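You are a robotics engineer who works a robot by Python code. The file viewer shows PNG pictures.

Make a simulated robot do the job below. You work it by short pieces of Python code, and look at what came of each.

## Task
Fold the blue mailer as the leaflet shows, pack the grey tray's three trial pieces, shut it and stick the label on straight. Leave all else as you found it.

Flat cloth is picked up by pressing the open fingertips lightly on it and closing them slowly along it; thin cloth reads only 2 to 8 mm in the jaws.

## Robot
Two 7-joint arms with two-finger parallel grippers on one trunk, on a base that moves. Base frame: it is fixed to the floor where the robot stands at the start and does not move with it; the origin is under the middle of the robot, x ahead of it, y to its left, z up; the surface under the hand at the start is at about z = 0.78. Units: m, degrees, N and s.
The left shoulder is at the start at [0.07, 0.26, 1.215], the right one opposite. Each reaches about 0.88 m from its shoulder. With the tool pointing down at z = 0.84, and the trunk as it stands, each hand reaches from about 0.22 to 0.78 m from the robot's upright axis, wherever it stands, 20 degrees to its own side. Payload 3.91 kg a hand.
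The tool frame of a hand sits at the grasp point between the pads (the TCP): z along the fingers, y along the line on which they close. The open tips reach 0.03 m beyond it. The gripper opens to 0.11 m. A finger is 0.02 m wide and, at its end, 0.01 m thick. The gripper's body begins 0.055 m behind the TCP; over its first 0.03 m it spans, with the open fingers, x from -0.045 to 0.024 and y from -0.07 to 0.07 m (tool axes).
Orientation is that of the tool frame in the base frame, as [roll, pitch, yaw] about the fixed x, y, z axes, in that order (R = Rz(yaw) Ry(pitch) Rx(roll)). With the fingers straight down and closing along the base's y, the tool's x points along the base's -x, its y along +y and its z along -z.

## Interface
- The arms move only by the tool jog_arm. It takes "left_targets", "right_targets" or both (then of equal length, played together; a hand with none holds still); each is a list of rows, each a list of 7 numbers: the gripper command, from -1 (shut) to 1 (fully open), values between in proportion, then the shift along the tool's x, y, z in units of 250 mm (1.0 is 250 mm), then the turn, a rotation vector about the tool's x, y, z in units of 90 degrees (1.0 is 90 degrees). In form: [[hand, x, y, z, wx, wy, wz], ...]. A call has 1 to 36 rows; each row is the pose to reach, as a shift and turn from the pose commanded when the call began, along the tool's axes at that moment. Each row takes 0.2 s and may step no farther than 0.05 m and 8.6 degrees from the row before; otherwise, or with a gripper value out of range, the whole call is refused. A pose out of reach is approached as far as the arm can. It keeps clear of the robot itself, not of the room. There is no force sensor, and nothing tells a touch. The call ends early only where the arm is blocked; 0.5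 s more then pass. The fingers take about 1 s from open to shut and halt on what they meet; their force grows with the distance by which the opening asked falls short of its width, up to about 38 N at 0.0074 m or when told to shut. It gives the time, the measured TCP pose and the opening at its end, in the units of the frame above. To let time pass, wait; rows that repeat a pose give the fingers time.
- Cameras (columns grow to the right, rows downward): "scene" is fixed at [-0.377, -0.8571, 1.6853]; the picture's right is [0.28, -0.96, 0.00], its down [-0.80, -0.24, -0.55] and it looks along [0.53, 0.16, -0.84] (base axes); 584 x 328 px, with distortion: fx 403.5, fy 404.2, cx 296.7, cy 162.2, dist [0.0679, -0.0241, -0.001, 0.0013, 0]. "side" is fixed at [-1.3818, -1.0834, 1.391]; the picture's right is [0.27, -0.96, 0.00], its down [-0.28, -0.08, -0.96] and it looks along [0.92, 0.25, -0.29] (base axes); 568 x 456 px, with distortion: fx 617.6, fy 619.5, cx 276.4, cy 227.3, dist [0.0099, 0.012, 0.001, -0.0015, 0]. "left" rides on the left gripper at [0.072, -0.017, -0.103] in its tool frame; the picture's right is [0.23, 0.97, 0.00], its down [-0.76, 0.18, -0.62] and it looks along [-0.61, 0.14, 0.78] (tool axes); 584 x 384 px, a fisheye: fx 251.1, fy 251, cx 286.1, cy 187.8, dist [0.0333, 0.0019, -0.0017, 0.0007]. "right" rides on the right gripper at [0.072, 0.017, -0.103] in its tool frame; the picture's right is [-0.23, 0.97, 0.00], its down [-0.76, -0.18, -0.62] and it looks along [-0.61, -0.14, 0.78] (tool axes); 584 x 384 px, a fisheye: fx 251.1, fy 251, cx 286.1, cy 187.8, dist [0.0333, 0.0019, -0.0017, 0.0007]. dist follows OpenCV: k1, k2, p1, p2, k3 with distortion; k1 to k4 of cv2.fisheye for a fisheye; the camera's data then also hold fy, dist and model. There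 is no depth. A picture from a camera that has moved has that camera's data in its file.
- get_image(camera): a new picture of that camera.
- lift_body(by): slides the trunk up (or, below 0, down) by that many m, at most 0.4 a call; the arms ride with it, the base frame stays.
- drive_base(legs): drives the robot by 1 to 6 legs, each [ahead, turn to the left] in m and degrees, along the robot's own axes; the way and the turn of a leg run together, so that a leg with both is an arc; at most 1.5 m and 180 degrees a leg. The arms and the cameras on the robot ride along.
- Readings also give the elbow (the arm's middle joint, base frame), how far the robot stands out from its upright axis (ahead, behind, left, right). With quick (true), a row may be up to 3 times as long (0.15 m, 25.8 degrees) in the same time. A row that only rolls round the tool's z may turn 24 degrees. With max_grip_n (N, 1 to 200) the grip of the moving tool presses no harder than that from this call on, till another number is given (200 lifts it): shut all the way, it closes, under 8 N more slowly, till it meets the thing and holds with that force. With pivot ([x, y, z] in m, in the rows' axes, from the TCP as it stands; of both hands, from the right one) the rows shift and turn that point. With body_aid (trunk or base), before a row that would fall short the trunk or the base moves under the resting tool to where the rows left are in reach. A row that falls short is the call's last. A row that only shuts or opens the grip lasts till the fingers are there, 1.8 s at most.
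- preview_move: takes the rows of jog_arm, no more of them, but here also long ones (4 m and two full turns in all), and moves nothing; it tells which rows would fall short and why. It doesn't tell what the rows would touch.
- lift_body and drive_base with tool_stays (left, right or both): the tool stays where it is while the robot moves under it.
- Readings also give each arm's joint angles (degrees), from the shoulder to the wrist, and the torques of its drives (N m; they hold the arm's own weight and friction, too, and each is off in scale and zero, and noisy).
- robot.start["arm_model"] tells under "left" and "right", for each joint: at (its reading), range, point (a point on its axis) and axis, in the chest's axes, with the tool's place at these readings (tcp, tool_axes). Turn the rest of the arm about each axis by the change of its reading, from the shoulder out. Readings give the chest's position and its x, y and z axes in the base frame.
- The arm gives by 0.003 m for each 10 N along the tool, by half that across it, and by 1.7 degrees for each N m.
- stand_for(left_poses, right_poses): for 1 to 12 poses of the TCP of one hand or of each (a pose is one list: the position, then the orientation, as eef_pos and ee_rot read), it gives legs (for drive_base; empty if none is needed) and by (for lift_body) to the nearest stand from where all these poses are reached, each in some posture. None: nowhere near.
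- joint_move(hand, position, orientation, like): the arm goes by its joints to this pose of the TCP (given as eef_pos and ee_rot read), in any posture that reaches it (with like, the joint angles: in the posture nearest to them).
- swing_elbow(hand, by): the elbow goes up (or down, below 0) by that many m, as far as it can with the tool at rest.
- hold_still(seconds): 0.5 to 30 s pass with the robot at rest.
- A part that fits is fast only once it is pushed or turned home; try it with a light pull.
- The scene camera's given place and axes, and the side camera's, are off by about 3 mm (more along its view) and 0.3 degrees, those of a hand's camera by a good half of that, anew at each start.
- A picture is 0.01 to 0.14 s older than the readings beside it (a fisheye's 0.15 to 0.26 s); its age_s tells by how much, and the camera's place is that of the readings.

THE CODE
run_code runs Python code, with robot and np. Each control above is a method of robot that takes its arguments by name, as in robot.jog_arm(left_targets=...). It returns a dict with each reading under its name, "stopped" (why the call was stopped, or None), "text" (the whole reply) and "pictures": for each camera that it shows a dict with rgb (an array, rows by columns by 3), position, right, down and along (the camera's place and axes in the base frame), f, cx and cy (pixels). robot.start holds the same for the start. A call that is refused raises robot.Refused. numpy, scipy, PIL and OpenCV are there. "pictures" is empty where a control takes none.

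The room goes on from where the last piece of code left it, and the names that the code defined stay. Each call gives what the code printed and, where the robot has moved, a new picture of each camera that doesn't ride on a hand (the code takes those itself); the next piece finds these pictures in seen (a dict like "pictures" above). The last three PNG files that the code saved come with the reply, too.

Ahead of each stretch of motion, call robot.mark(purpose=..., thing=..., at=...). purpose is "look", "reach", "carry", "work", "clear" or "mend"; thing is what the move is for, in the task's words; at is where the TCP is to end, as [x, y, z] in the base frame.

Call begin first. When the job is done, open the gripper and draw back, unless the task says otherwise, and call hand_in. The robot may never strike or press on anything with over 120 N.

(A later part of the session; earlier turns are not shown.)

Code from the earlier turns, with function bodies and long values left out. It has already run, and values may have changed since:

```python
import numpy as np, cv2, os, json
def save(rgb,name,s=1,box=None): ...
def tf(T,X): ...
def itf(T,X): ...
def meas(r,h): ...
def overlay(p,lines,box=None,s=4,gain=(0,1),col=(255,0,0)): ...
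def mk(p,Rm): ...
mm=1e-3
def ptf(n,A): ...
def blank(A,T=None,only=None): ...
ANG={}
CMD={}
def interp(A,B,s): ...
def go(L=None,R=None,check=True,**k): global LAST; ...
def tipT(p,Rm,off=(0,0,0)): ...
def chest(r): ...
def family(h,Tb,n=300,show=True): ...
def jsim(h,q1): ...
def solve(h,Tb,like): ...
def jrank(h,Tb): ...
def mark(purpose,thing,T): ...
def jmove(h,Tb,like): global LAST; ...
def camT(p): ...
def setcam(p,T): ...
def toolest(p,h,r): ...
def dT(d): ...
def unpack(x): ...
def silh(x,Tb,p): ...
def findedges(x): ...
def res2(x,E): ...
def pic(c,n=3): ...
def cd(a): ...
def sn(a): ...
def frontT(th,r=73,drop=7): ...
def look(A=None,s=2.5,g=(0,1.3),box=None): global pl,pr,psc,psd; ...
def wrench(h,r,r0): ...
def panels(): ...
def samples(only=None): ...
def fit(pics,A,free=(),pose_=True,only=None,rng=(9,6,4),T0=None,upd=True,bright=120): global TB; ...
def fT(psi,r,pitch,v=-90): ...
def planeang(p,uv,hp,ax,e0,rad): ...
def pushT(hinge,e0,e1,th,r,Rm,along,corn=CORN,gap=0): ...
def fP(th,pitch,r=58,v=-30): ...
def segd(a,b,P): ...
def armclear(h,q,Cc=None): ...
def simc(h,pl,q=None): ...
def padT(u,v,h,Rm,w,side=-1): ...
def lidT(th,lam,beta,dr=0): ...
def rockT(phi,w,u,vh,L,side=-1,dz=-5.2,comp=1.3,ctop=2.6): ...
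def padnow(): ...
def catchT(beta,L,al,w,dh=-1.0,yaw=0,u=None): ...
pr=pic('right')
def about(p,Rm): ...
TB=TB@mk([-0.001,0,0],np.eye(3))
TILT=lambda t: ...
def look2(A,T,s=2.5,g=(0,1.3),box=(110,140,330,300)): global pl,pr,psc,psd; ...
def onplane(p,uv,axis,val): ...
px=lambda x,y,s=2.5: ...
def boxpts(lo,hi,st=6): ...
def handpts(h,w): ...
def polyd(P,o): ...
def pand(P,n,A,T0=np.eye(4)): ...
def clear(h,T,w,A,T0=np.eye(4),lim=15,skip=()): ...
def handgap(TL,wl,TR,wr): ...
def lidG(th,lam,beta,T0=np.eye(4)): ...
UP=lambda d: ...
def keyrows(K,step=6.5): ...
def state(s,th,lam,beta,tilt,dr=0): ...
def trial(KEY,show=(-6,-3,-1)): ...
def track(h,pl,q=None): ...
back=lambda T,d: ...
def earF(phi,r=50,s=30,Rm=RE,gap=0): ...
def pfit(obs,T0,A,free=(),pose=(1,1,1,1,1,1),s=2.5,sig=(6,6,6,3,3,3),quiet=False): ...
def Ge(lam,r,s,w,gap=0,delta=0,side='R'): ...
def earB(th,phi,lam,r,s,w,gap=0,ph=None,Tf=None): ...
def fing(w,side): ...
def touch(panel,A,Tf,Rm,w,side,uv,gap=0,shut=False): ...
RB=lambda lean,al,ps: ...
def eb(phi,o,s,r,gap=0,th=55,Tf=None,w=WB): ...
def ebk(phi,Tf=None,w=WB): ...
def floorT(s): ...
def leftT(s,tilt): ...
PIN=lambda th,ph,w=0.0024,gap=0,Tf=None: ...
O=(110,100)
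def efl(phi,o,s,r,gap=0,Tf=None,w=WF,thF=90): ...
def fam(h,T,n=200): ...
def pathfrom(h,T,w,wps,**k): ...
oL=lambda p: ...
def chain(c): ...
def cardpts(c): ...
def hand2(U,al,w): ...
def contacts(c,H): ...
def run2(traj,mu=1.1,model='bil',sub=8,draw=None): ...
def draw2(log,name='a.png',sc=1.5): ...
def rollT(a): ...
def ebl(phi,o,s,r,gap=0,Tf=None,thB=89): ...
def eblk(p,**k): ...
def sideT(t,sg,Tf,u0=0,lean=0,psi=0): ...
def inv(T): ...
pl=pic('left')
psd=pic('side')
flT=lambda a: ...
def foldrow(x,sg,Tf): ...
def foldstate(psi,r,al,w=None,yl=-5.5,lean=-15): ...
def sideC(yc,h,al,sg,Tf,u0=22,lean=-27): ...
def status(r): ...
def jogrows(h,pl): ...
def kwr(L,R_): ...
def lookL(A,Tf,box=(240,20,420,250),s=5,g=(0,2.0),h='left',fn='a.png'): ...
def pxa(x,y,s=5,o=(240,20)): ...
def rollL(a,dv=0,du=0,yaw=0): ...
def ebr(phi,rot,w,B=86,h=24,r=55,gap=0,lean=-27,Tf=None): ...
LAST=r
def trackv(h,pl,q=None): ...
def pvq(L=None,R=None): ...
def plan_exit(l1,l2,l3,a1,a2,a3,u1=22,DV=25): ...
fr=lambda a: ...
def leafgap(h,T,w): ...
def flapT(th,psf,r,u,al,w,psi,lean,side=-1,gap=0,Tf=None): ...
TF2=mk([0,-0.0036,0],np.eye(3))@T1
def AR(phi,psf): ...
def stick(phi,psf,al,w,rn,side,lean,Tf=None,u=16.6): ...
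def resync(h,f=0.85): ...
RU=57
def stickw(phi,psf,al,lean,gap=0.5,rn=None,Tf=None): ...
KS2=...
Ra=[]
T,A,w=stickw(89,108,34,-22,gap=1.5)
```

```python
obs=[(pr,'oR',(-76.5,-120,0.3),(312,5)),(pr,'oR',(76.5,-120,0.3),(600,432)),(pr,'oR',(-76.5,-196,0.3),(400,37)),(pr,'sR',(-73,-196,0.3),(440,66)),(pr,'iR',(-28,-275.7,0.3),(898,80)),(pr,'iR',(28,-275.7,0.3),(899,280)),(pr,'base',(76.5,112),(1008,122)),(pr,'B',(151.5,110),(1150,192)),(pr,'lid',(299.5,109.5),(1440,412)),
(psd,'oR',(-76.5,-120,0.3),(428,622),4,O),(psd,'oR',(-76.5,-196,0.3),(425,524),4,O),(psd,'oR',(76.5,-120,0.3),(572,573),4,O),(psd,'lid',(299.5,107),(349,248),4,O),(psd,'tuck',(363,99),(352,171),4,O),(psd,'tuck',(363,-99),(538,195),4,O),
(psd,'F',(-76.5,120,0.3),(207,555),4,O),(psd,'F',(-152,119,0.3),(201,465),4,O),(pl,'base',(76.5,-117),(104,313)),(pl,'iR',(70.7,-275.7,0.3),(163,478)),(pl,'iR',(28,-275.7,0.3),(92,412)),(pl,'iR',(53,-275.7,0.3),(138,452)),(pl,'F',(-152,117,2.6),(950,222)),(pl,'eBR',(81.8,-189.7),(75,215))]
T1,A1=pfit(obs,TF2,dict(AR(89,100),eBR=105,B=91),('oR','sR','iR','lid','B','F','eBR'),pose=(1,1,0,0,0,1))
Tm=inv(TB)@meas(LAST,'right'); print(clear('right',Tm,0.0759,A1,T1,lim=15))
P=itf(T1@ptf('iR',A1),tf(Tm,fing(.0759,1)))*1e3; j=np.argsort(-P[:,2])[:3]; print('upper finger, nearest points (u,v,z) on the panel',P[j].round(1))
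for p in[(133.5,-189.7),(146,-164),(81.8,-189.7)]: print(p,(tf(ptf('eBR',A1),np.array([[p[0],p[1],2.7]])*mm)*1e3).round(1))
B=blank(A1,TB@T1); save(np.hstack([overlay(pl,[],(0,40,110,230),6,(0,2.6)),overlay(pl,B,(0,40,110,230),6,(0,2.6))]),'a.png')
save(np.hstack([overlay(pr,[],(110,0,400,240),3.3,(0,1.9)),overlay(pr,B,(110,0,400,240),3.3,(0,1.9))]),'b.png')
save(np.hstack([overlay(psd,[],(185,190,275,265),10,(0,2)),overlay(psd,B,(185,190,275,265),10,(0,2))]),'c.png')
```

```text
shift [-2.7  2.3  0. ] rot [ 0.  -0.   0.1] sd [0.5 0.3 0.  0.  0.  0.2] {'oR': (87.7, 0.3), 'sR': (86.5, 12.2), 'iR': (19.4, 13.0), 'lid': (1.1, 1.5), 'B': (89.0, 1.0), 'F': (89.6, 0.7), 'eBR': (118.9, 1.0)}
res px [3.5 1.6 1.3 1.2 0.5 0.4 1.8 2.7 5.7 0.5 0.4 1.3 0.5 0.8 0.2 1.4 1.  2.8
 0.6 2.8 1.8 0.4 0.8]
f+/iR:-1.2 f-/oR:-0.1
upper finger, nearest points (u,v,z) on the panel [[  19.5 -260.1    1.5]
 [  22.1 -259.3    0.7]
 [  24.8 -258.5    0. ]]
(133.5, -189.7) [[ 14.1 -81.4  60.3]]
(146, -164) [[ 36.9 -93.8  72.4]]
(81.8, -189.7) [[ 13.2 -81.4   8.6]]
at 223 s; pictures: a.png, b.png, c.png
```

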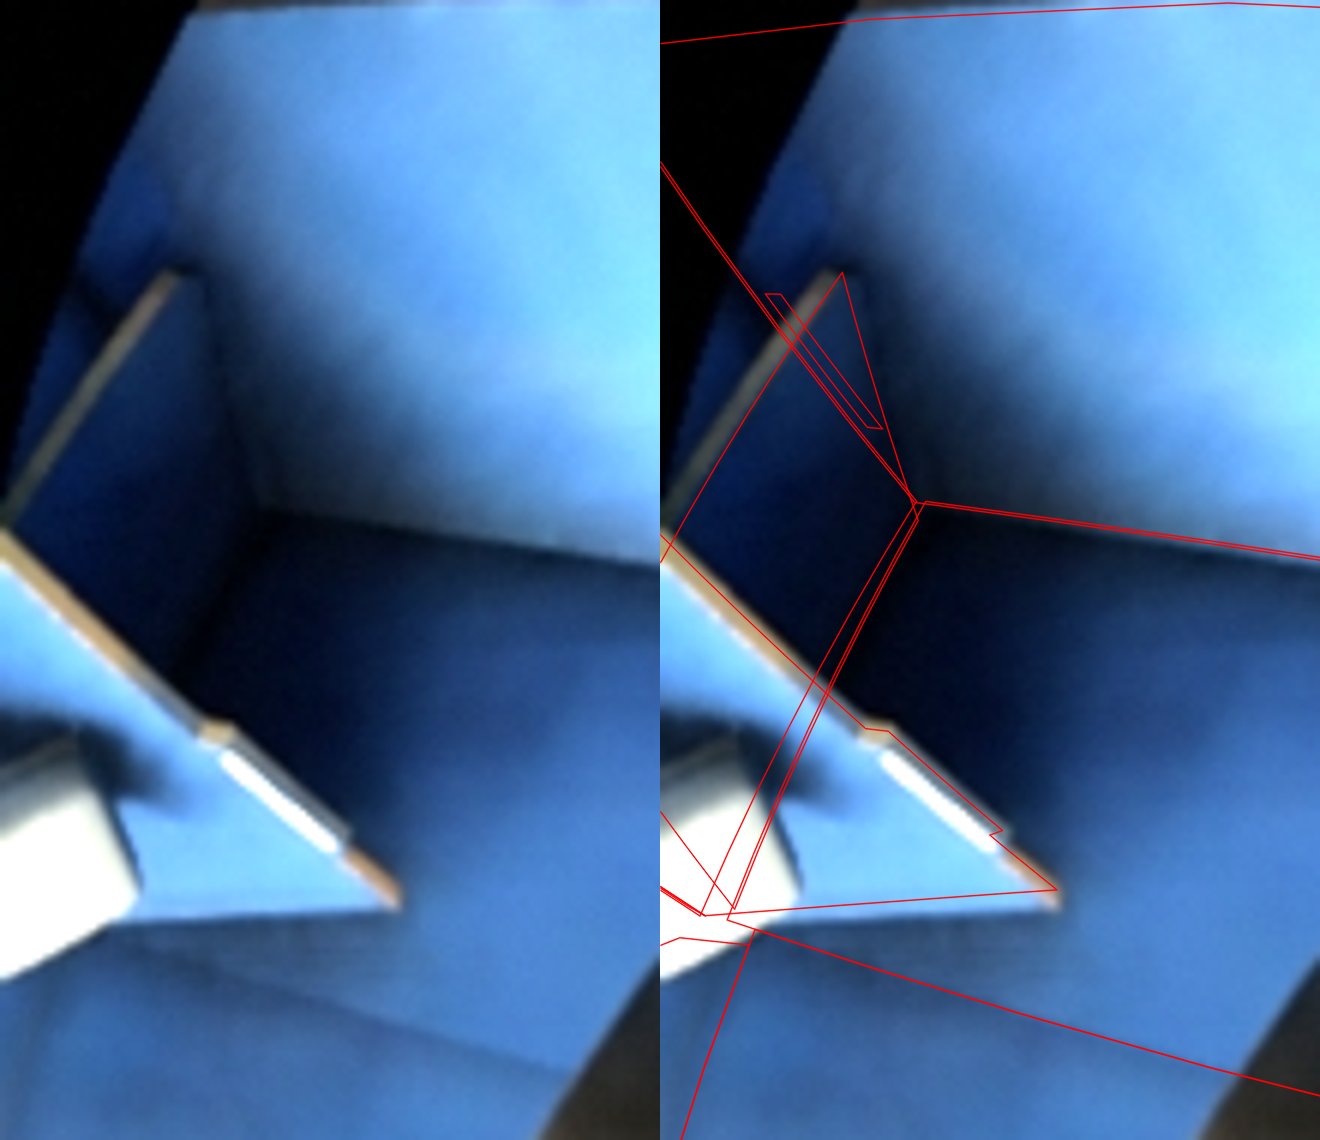

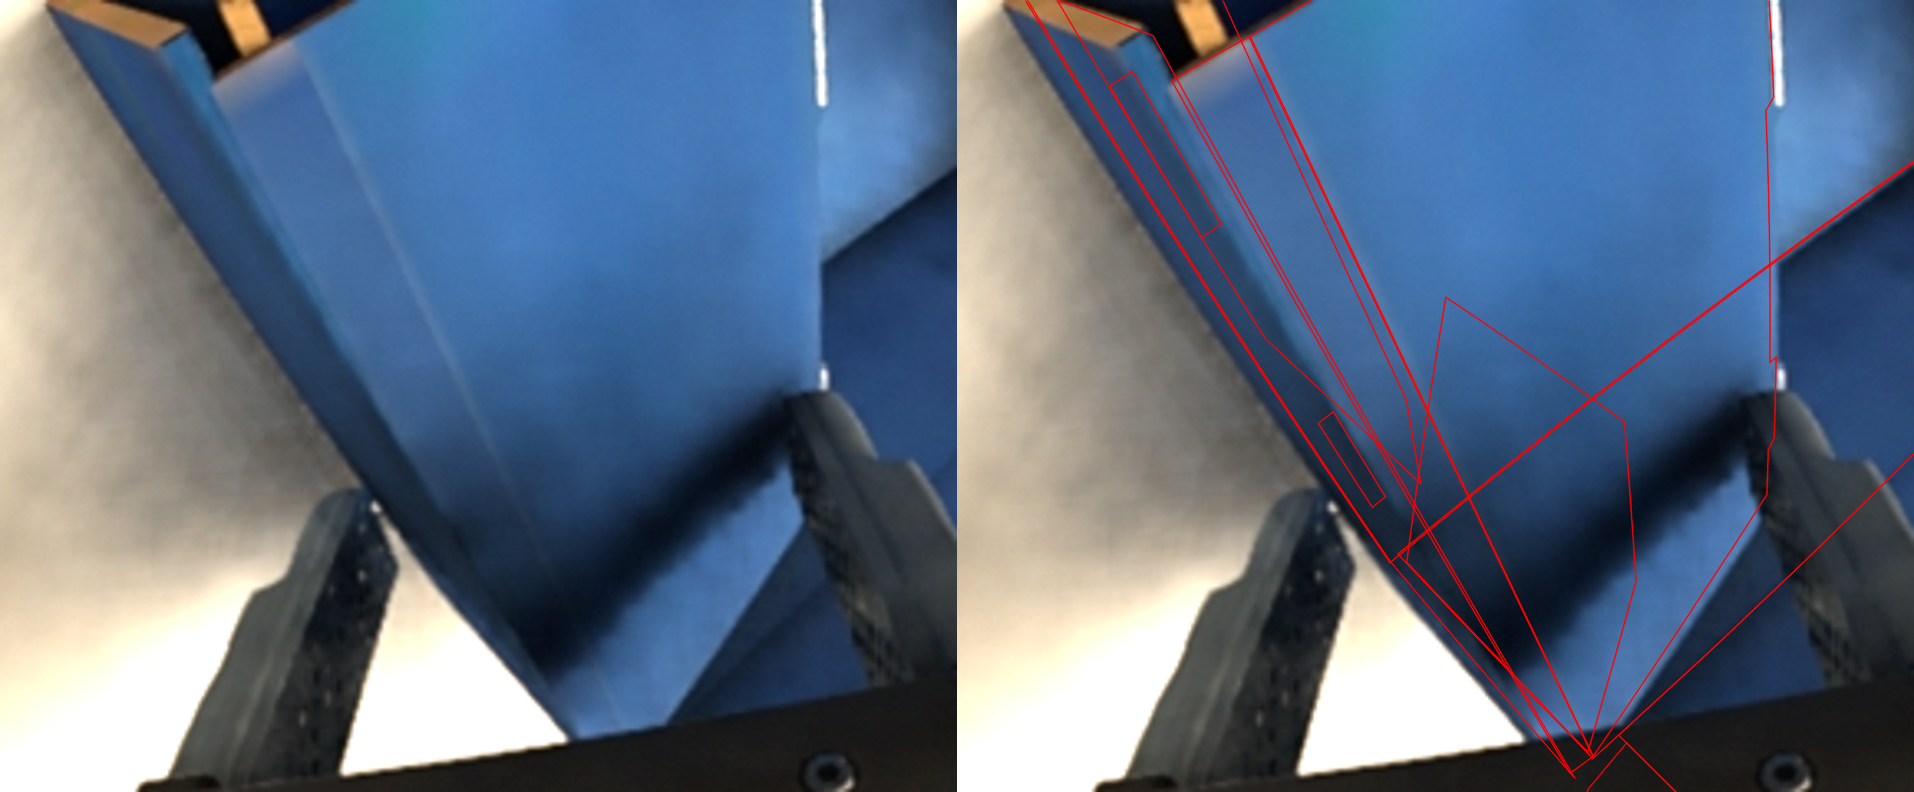

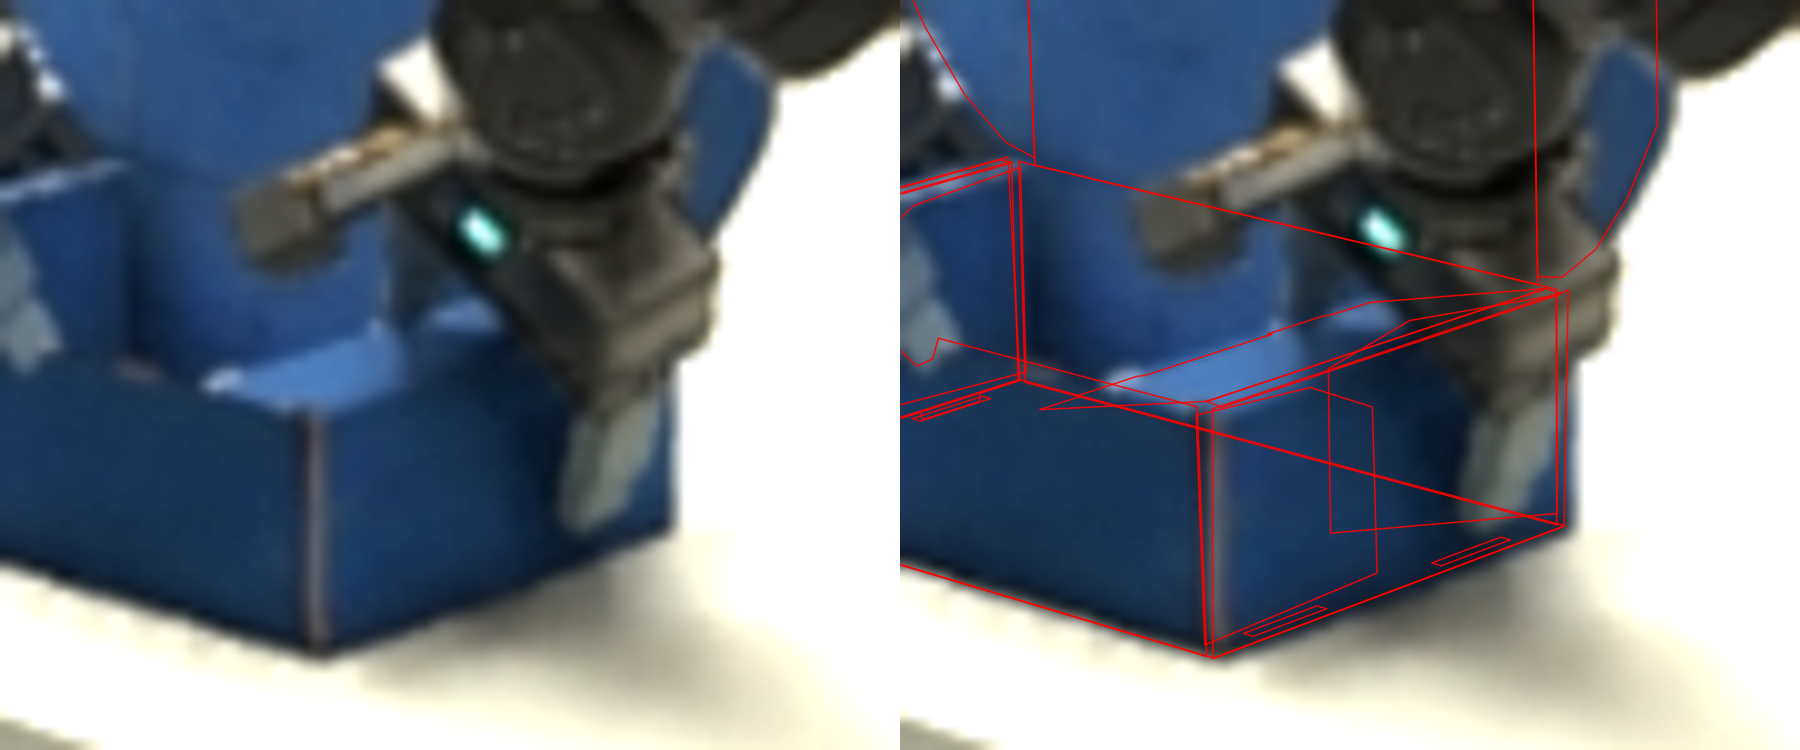

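```python
TF2=interp(TF2,T1,0.7); RU=57
def AR(phi,psf):
    s=min(psf,88) if psf<150 else np.interp(psf,[150,180],[88,90]); return dict(ANG,oR=phi,sR=s,iR=psf-s)
Ra=[]
for psf,al in((99,36),(88,39),(78,41)):
    T,A,w=stickw(89,psf,al,-22,gap=0.8); Ra.append((T,w*mm)); print(psf,round(w,1),(T[:3,3]*1e3).round(1),clear('right',T,w*mm,A,TF2,lim=14,skip=('eBR','eFR')))
mark('mend','mailer back right ear: let it spring back',Ra[-1][0])
r=go(None,Ra)
look2(dict(AR(89,78),eBR=90),TB@TF2,box=(110,100,330,300))
B=blank(dict(AR(89,78),eBR=90),TB@TF2); save(np.hstack([overlay(pl,[],(0,40,110,230),6,(0,2.6)),overlay(pl,B,(0,40,110,230),6,(0,2.6))]),'a.png')
```

```text
99 79.7 [ 16.3 -87.6  74.6] f+/iR:-0 f-/oR:0.8
88 83.2 [ 16.3 -88.9  81.7] f+/iR:-0 f-/oR:0.8
78 83.5 [ 16.3 -90.8  90.7] f+/iR:-0 f-/oR:0.8
preview: every row is in reach
t 224.4 stopped None chest z 1.3902
  left cmd [ 10.2 137.6  48.7] err [-0.3  1.5  0.7] rot [-0.   0.3  0.4] w 0.0093 q [ 12.  24. -81. 106.  57. -76.  32.]
  right cmd [ 16.3 -90.8  90.7] err [-1.3  0.1  0.1] rot [-0.1 -0.3 -0.2] w 0.0835 q [  50.   37. -116.  107.    7.  -26.  120.]
at 224 s; pictures: scene, side, b.png, c.png, a.png
```

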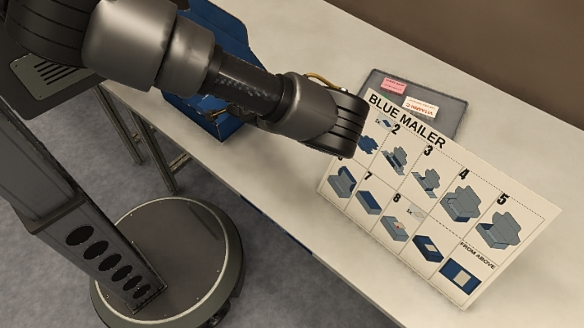

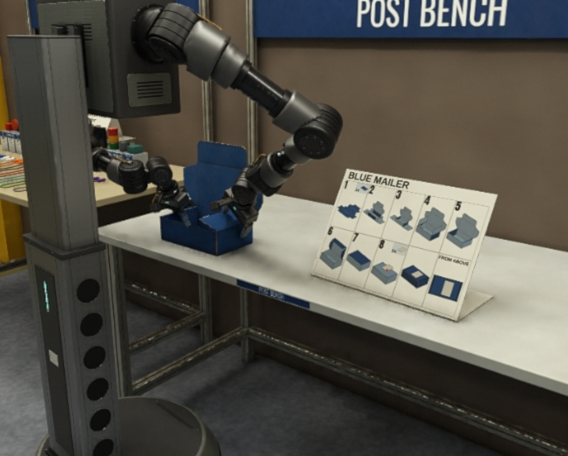

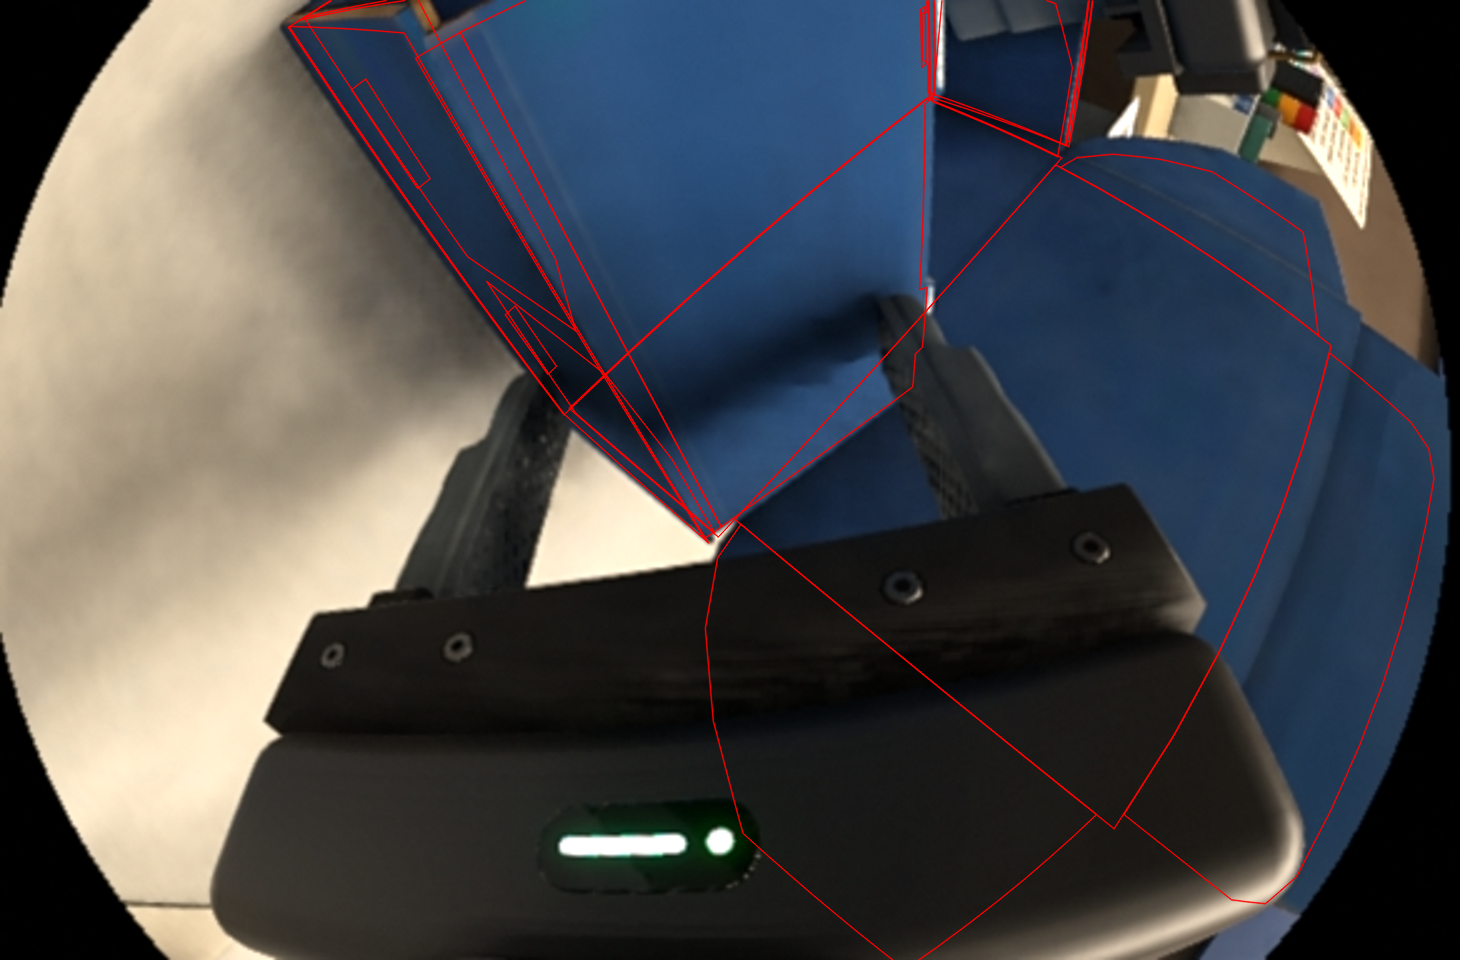

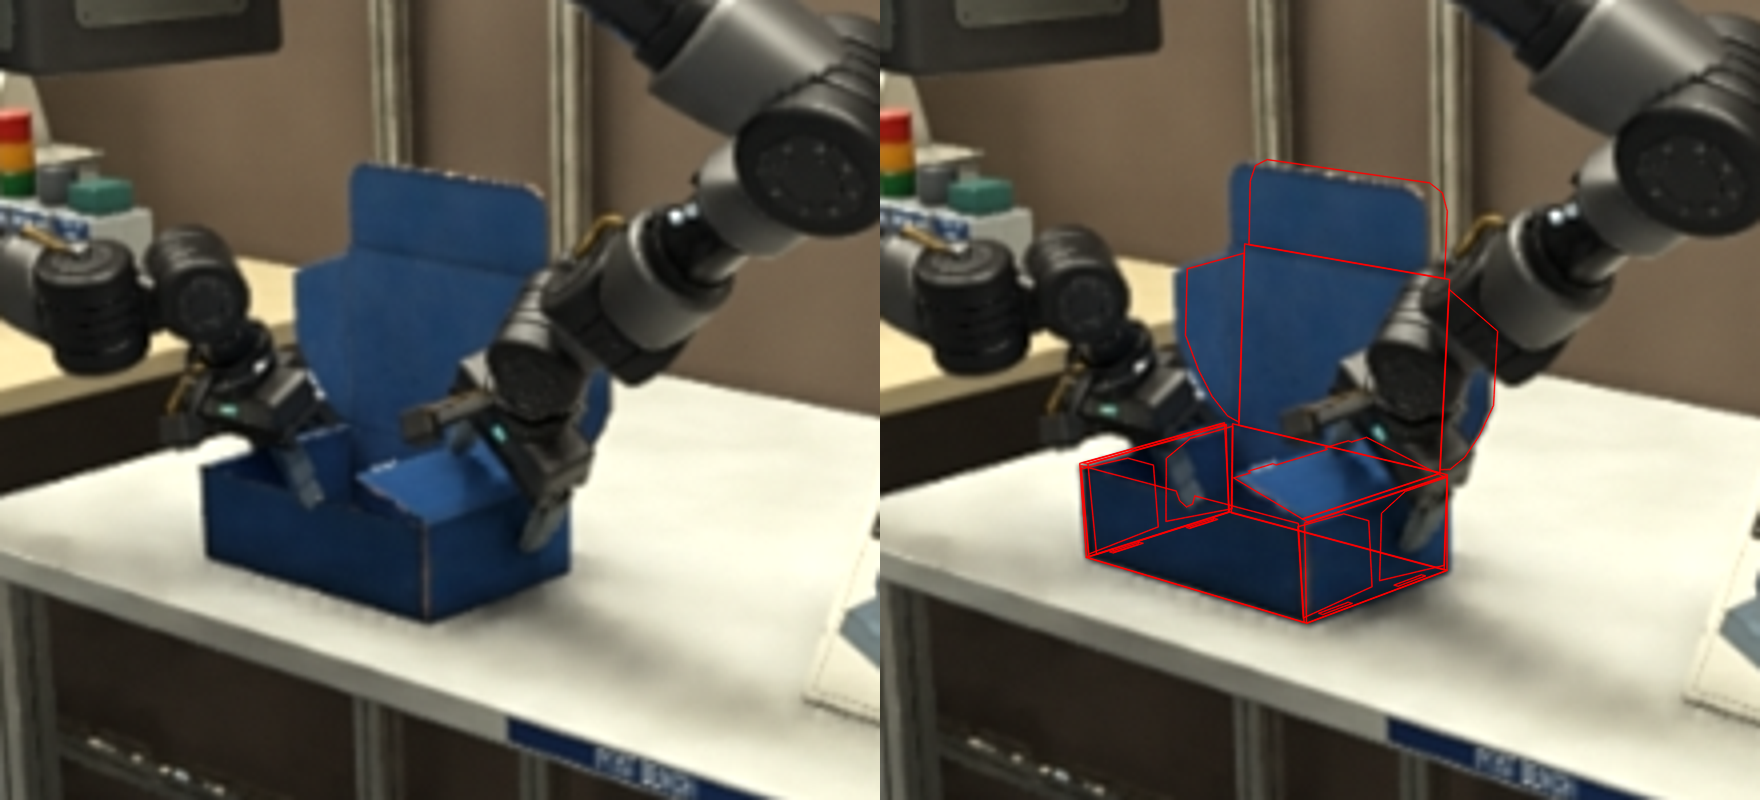

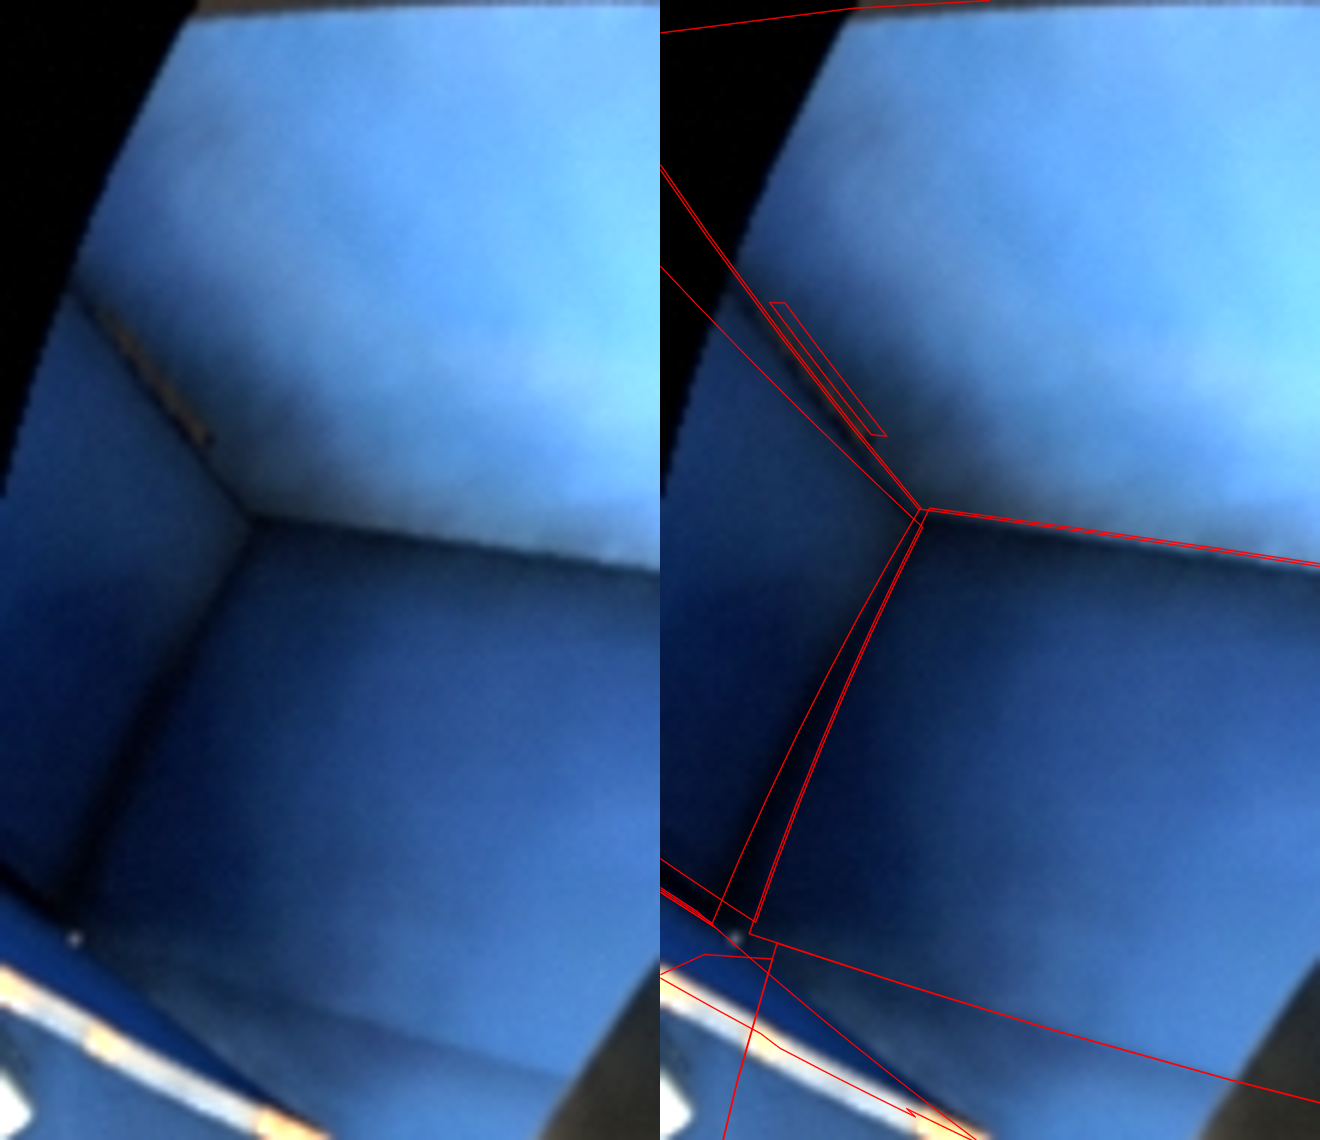

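```python
ANG.update(B=89.5,F=89,lid=0.5,eBR=90)
Ra=[]
for psf,al,ln in((90,38,-22),(101,35,-22),(111,31.5,-22),(120,28,-22.5)):
    T,A,w=stickw(89.5,psf,al,ln,gap=0.5,rn=56); Ra.append((T,w*mm)); print(psf,round(w,1),(T[:3,3]*1e3).round(1),clear('right',T,w*mm,A,TF2,lim=14,skip=('eBR','eFR')))
mark('work','mailer right inner wall: fold down',Ra[-1][0])
r=go(None,Ra)
look2(AR(89.5,120),TB@TF2,box=(110,100,330,300))
```

```text
90 81.2 [ 16.3 -88.3  80.7] f+/iR:-0 f-/oR:0.5
101 77.3 [ 16.3 -87.2  73.8] f+/iR:-0 f-/oR:0.5
111 71.6 [ 16.3 -86.8  68.8] f+/iR:-0 f-/oR:0.5
120 65.2 [ 16.  -86.8  65.1] f+/iR:-0 f-/oR:0.5
preview: every row is in reach
t 226.5 stopped None chest z 1.3902
  left cmd [ 10.2 137.6  48.7] err [-0.3  2.2  0.6] rot [0.1 0.3 0.5] w 0.0093 q [ 12.  24. -82. 106.  57. -76.  32.]
  right cmd [ 16.  -86.8  65.1] err [-0.4  1.  -1. ] rot [ 0.5 -0.   0. ] w 0.0659 q [  51.   31. -116.  105.   -1.  -40.  122.]
at 226 s; pictures: scene, side, a.png, b.png, c.png
```

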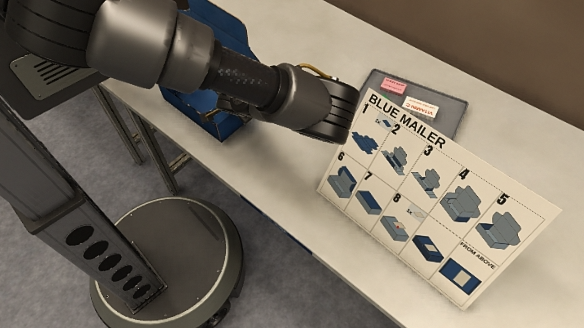

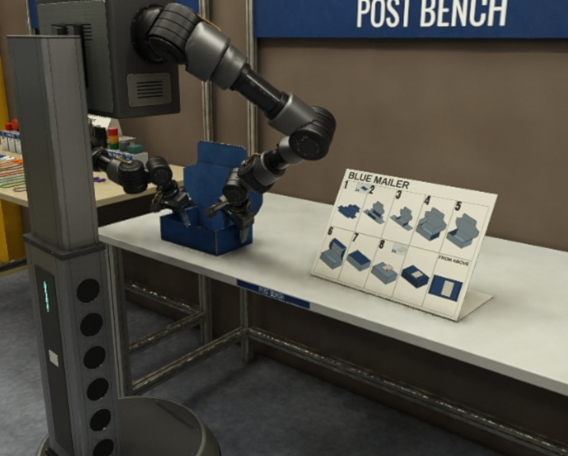

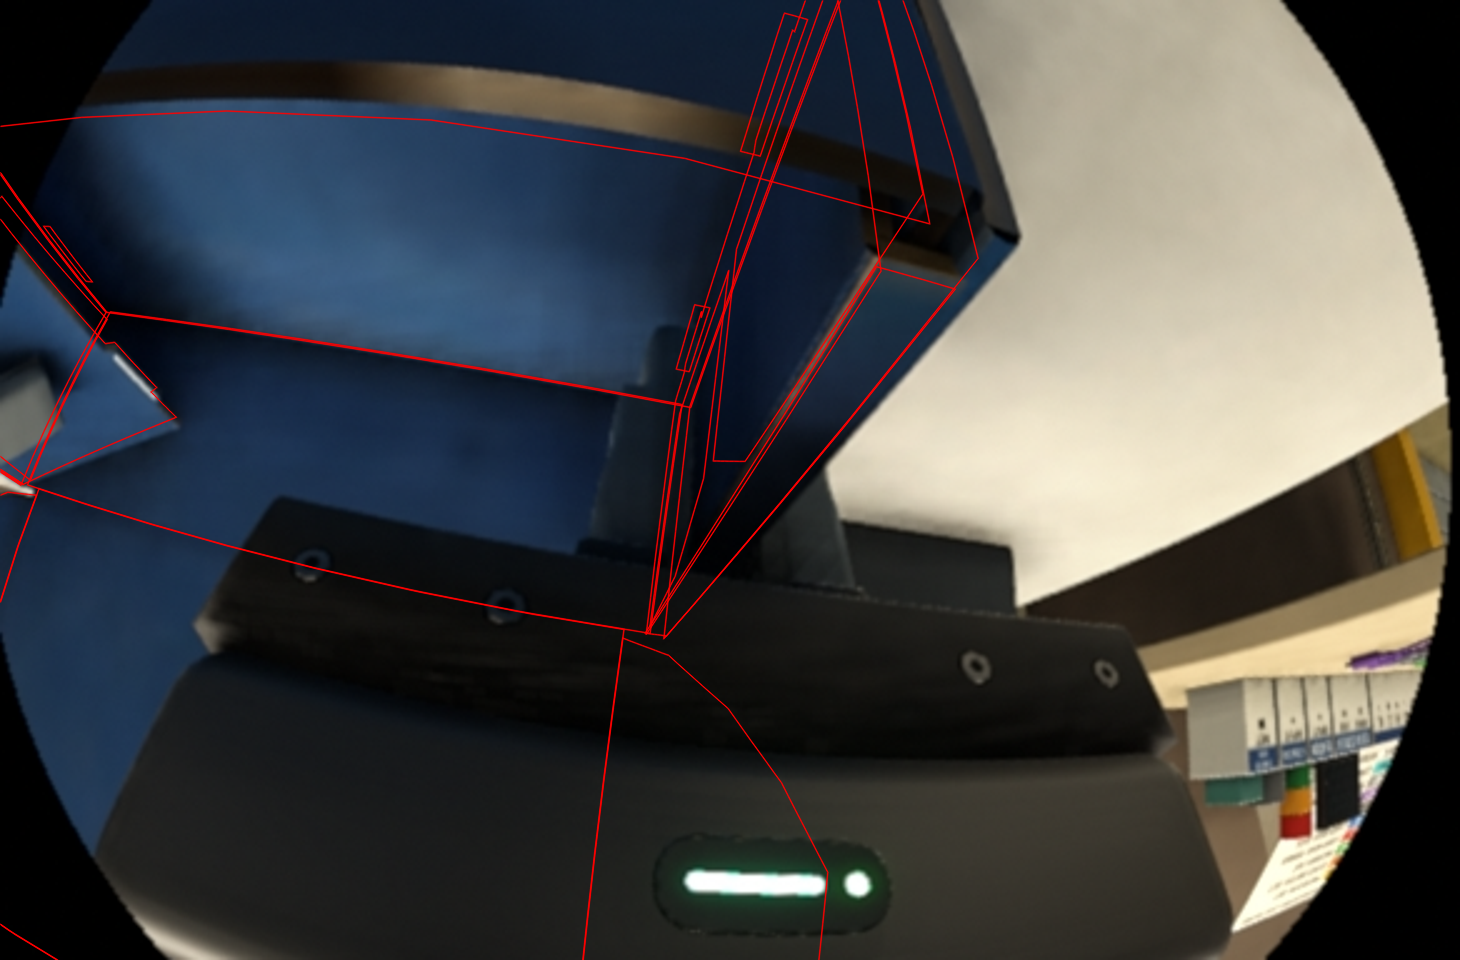

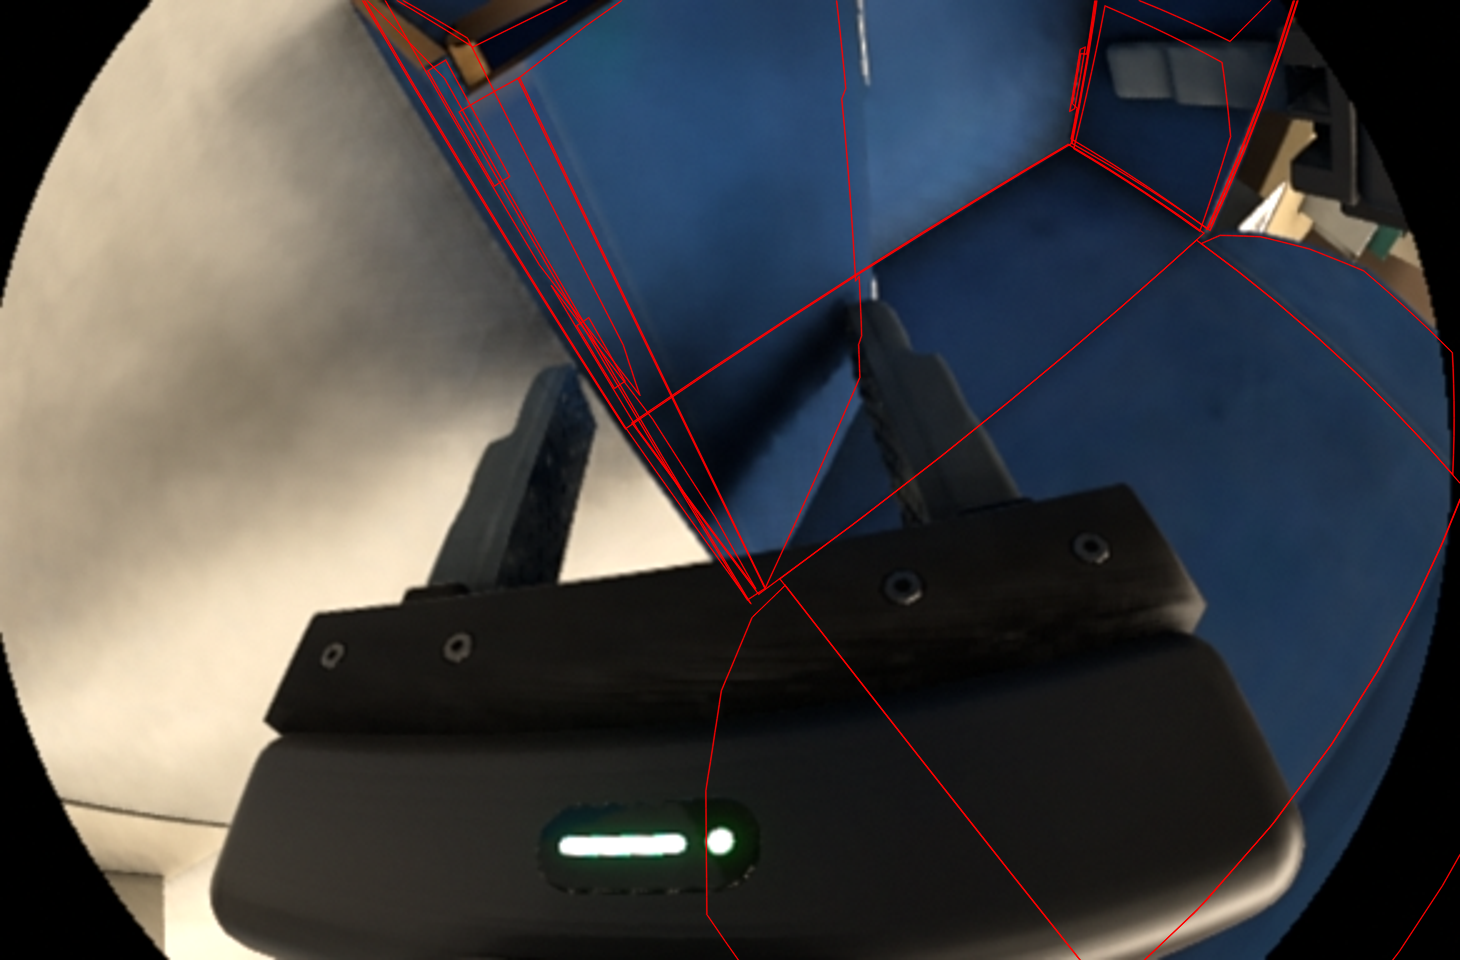

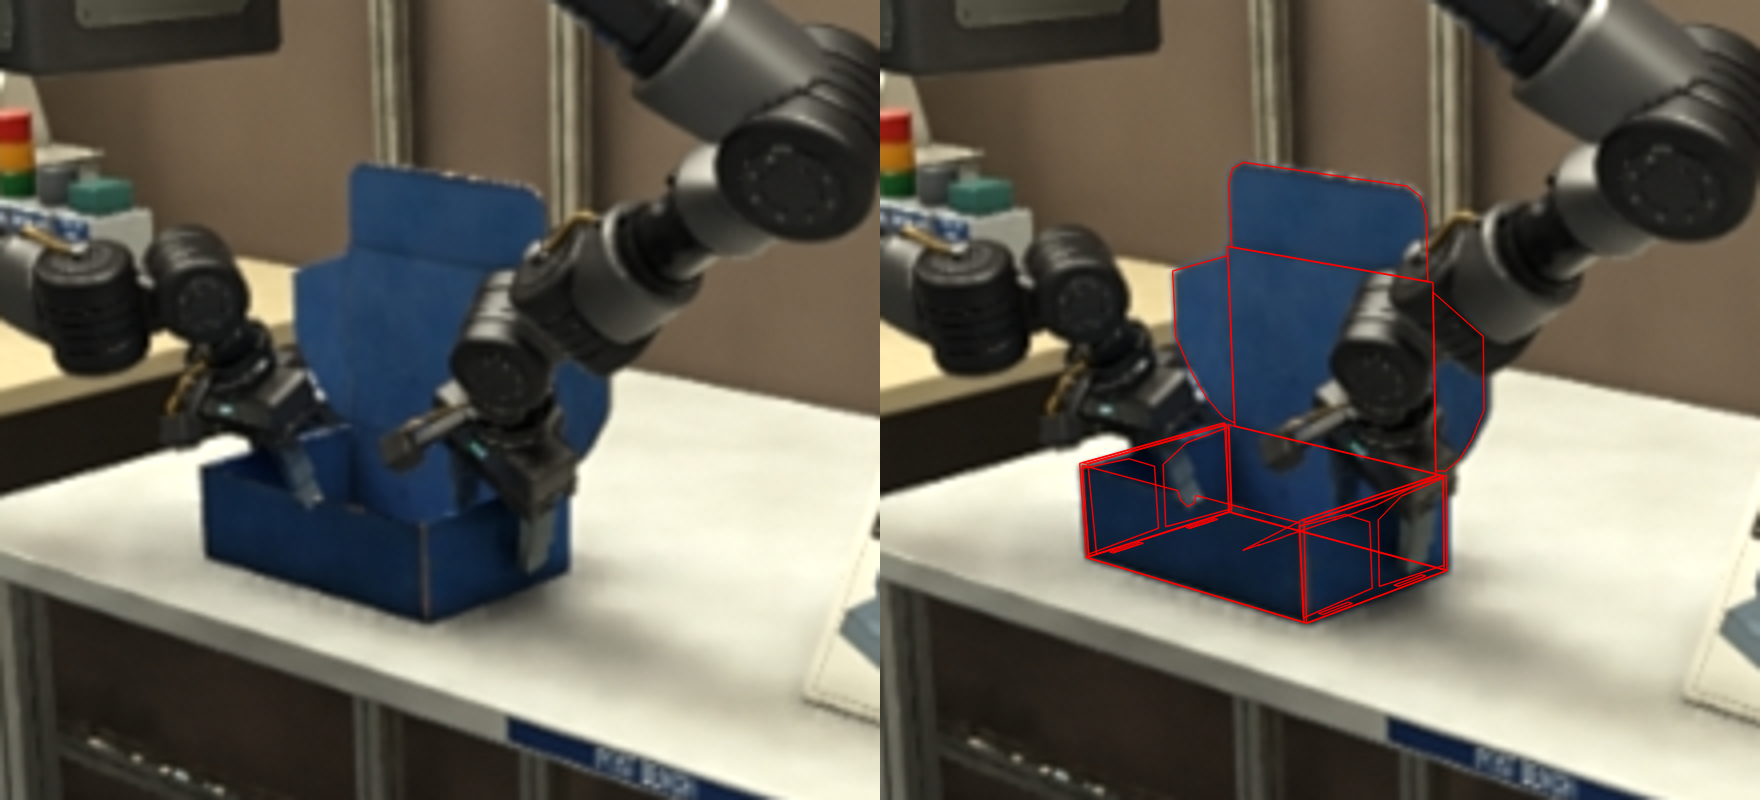

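```python
TF2=mk([0.0015,0,0],np.eye(3))@TF2
Ra=[]
for psf,al,ln in((132,23,-23.5),(144,17.5,-24.5),(155,12,-25.5),(164,7,-26.5)):
    T,A,w=stickw(89.5,psf,al,ln,gap=0.5,rn=56); Ra.append((T,w*mm)); print(psf,round(w,1),(T[:3,3]*1e3).round(1),clear('right',T,w*mm,A,TF2,lim=14,skip=('eBR','eFR')))
Ra+=[(sideC(7,23,3.5,-1,TF2),0.019),(sideC(4,22,0.5,-1,TF2),0.012),(sideC(2.6,22,-1,-1,TF2),0.006),(sideC(2.4,22,-1,-1,TF2),0.003)]
print([(T[:3,3]*1e3).round(1) for T,w in Ra[4:]])
mark('work','mailer right inner wall: press out against the ears',Ra[-1][0])
r=go(None,Ra)
ANG.update(oR=90,sR=90,iR=90)
pa=lookL(ANG,TF2,box=(160,20,340,250),h='right')
```

```text
132 55.5 [ 17.  -87.5  60.9] f+/iR:0 f-/oR:0.5
144 44.8 [ 16.4 -88.9  57.8] f+/iR:0 f-/oR:0.5
155 34.5 [ 15.9 -90.4  55.8] f+/iR:0 f-/oR:0.5 f-/sR:13.6 body/sR:12.9
164 25.8 [ 15.4 -91.8  54.7] f+/sR:11 f+/iR:0 f-/oR:0.5 f-/sR:8.7 body/oR:13.4 body/sR:11.5 body/iR:13.7
[array([ 11.6, -92.9,  49.7]), array([ 11.6, -94.5,  48.7]), array([ 11.6, -95.2,  48.7]), array([ 11.6, -95.4,  48.7])]
preview: every row is in reach
t 228.9 stopped None chest z 1.3923
  left cmd [ 10.2 137.6  48.7] err [-1.2  1.6  0.2] rot [-0.2  0.3  0.1] w 0.0093 q [ 12.  24. -81. 106.  56. -76.  32.]
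  right cmd [ 11.6 -95.4  48.7] err [-0.5  4.6  5.9] rot [ 2.3 -0.7 -0.2] w 0.0233 q [  46.   20. -104.  103.  -39.  -71.  137.]
at 229 s; pictures: scene, side, a.png
```

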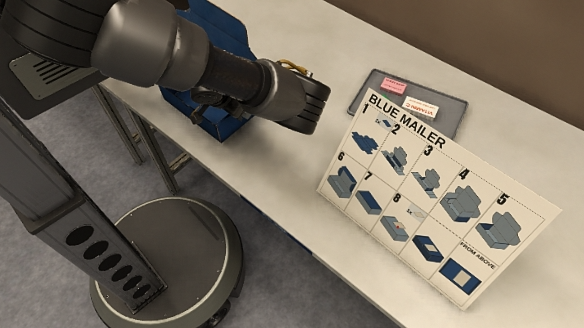

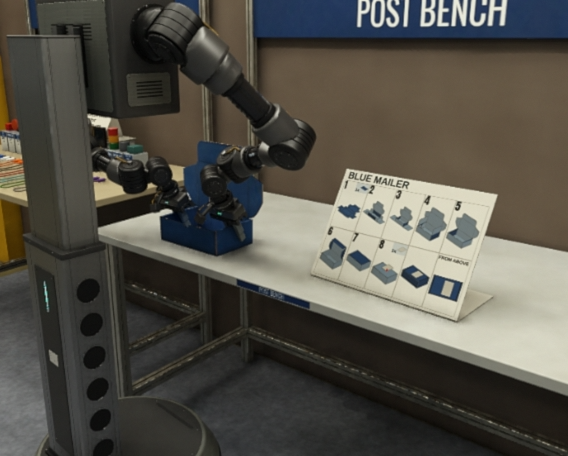

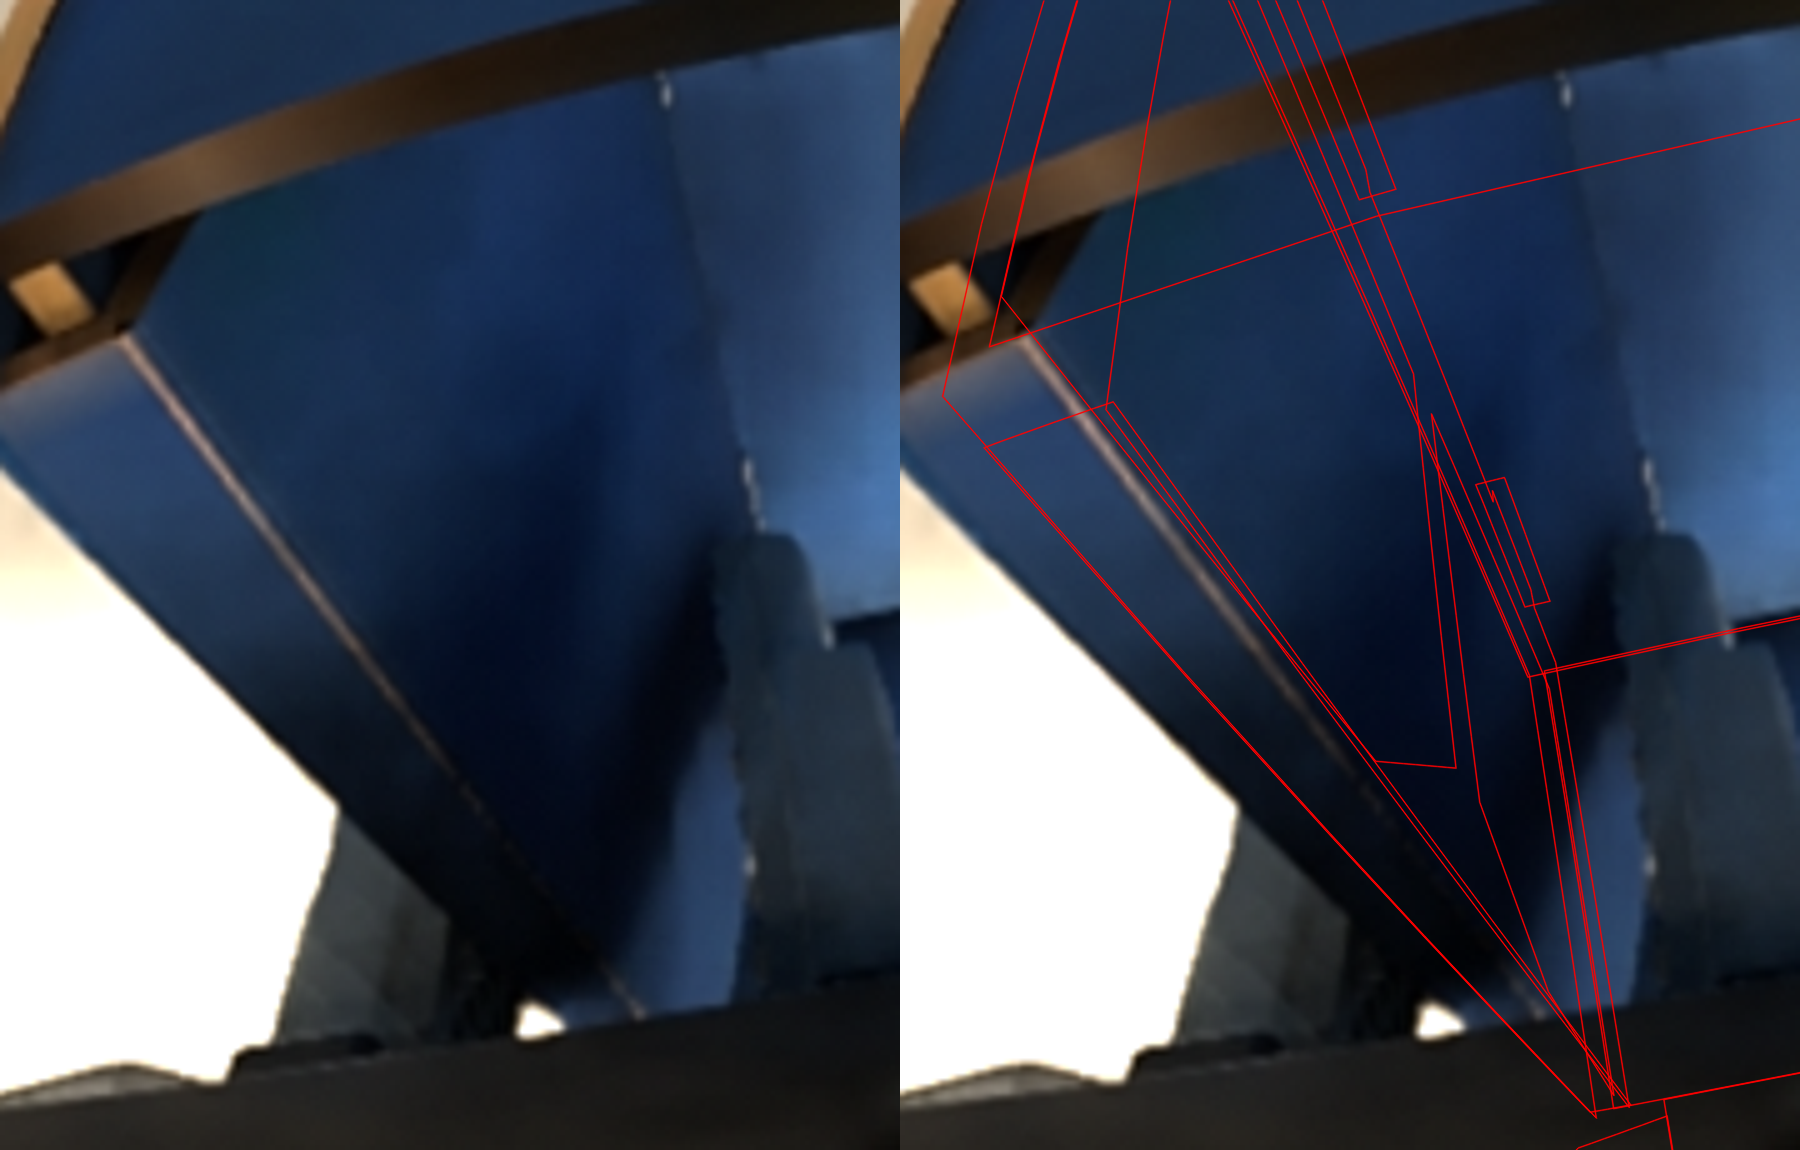

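```python
Ra=[(sideC(*k,-1,TF2),0.003) for k in((5,26,1.5),(5,29,4),(4.3,30,4.5),(3.3,30,2.5),(2.7,29,0))]
mark('work','mailer right inner wall: press out against the ears',Ra[-1][0])
r=go(None,Ra)
pa=lookL(ANG,TF2,box=(140,0,340,250),s=4.5,h='right')
```

```text
preview: every row is in reach
t 230.5 stopped None chest z 1.3898
  left cmd [ 10.2 137.6  48.7] err [-1.4  1.9  0.2] rot [0.  0.3 0.1] w 0.0093 q [ 12.  25. -81. 106.  56. -76.  32.]
  right cmd [ 11.6 -95.5  55.7] err [0.8 0.7 0.3] rot [ 0.4 -0.4 -0.3] w 0.0098 q [  46.   21. -103.  103.  -44.  -71.  140.]
at 231 s; pictures: scene, side, a.png
```

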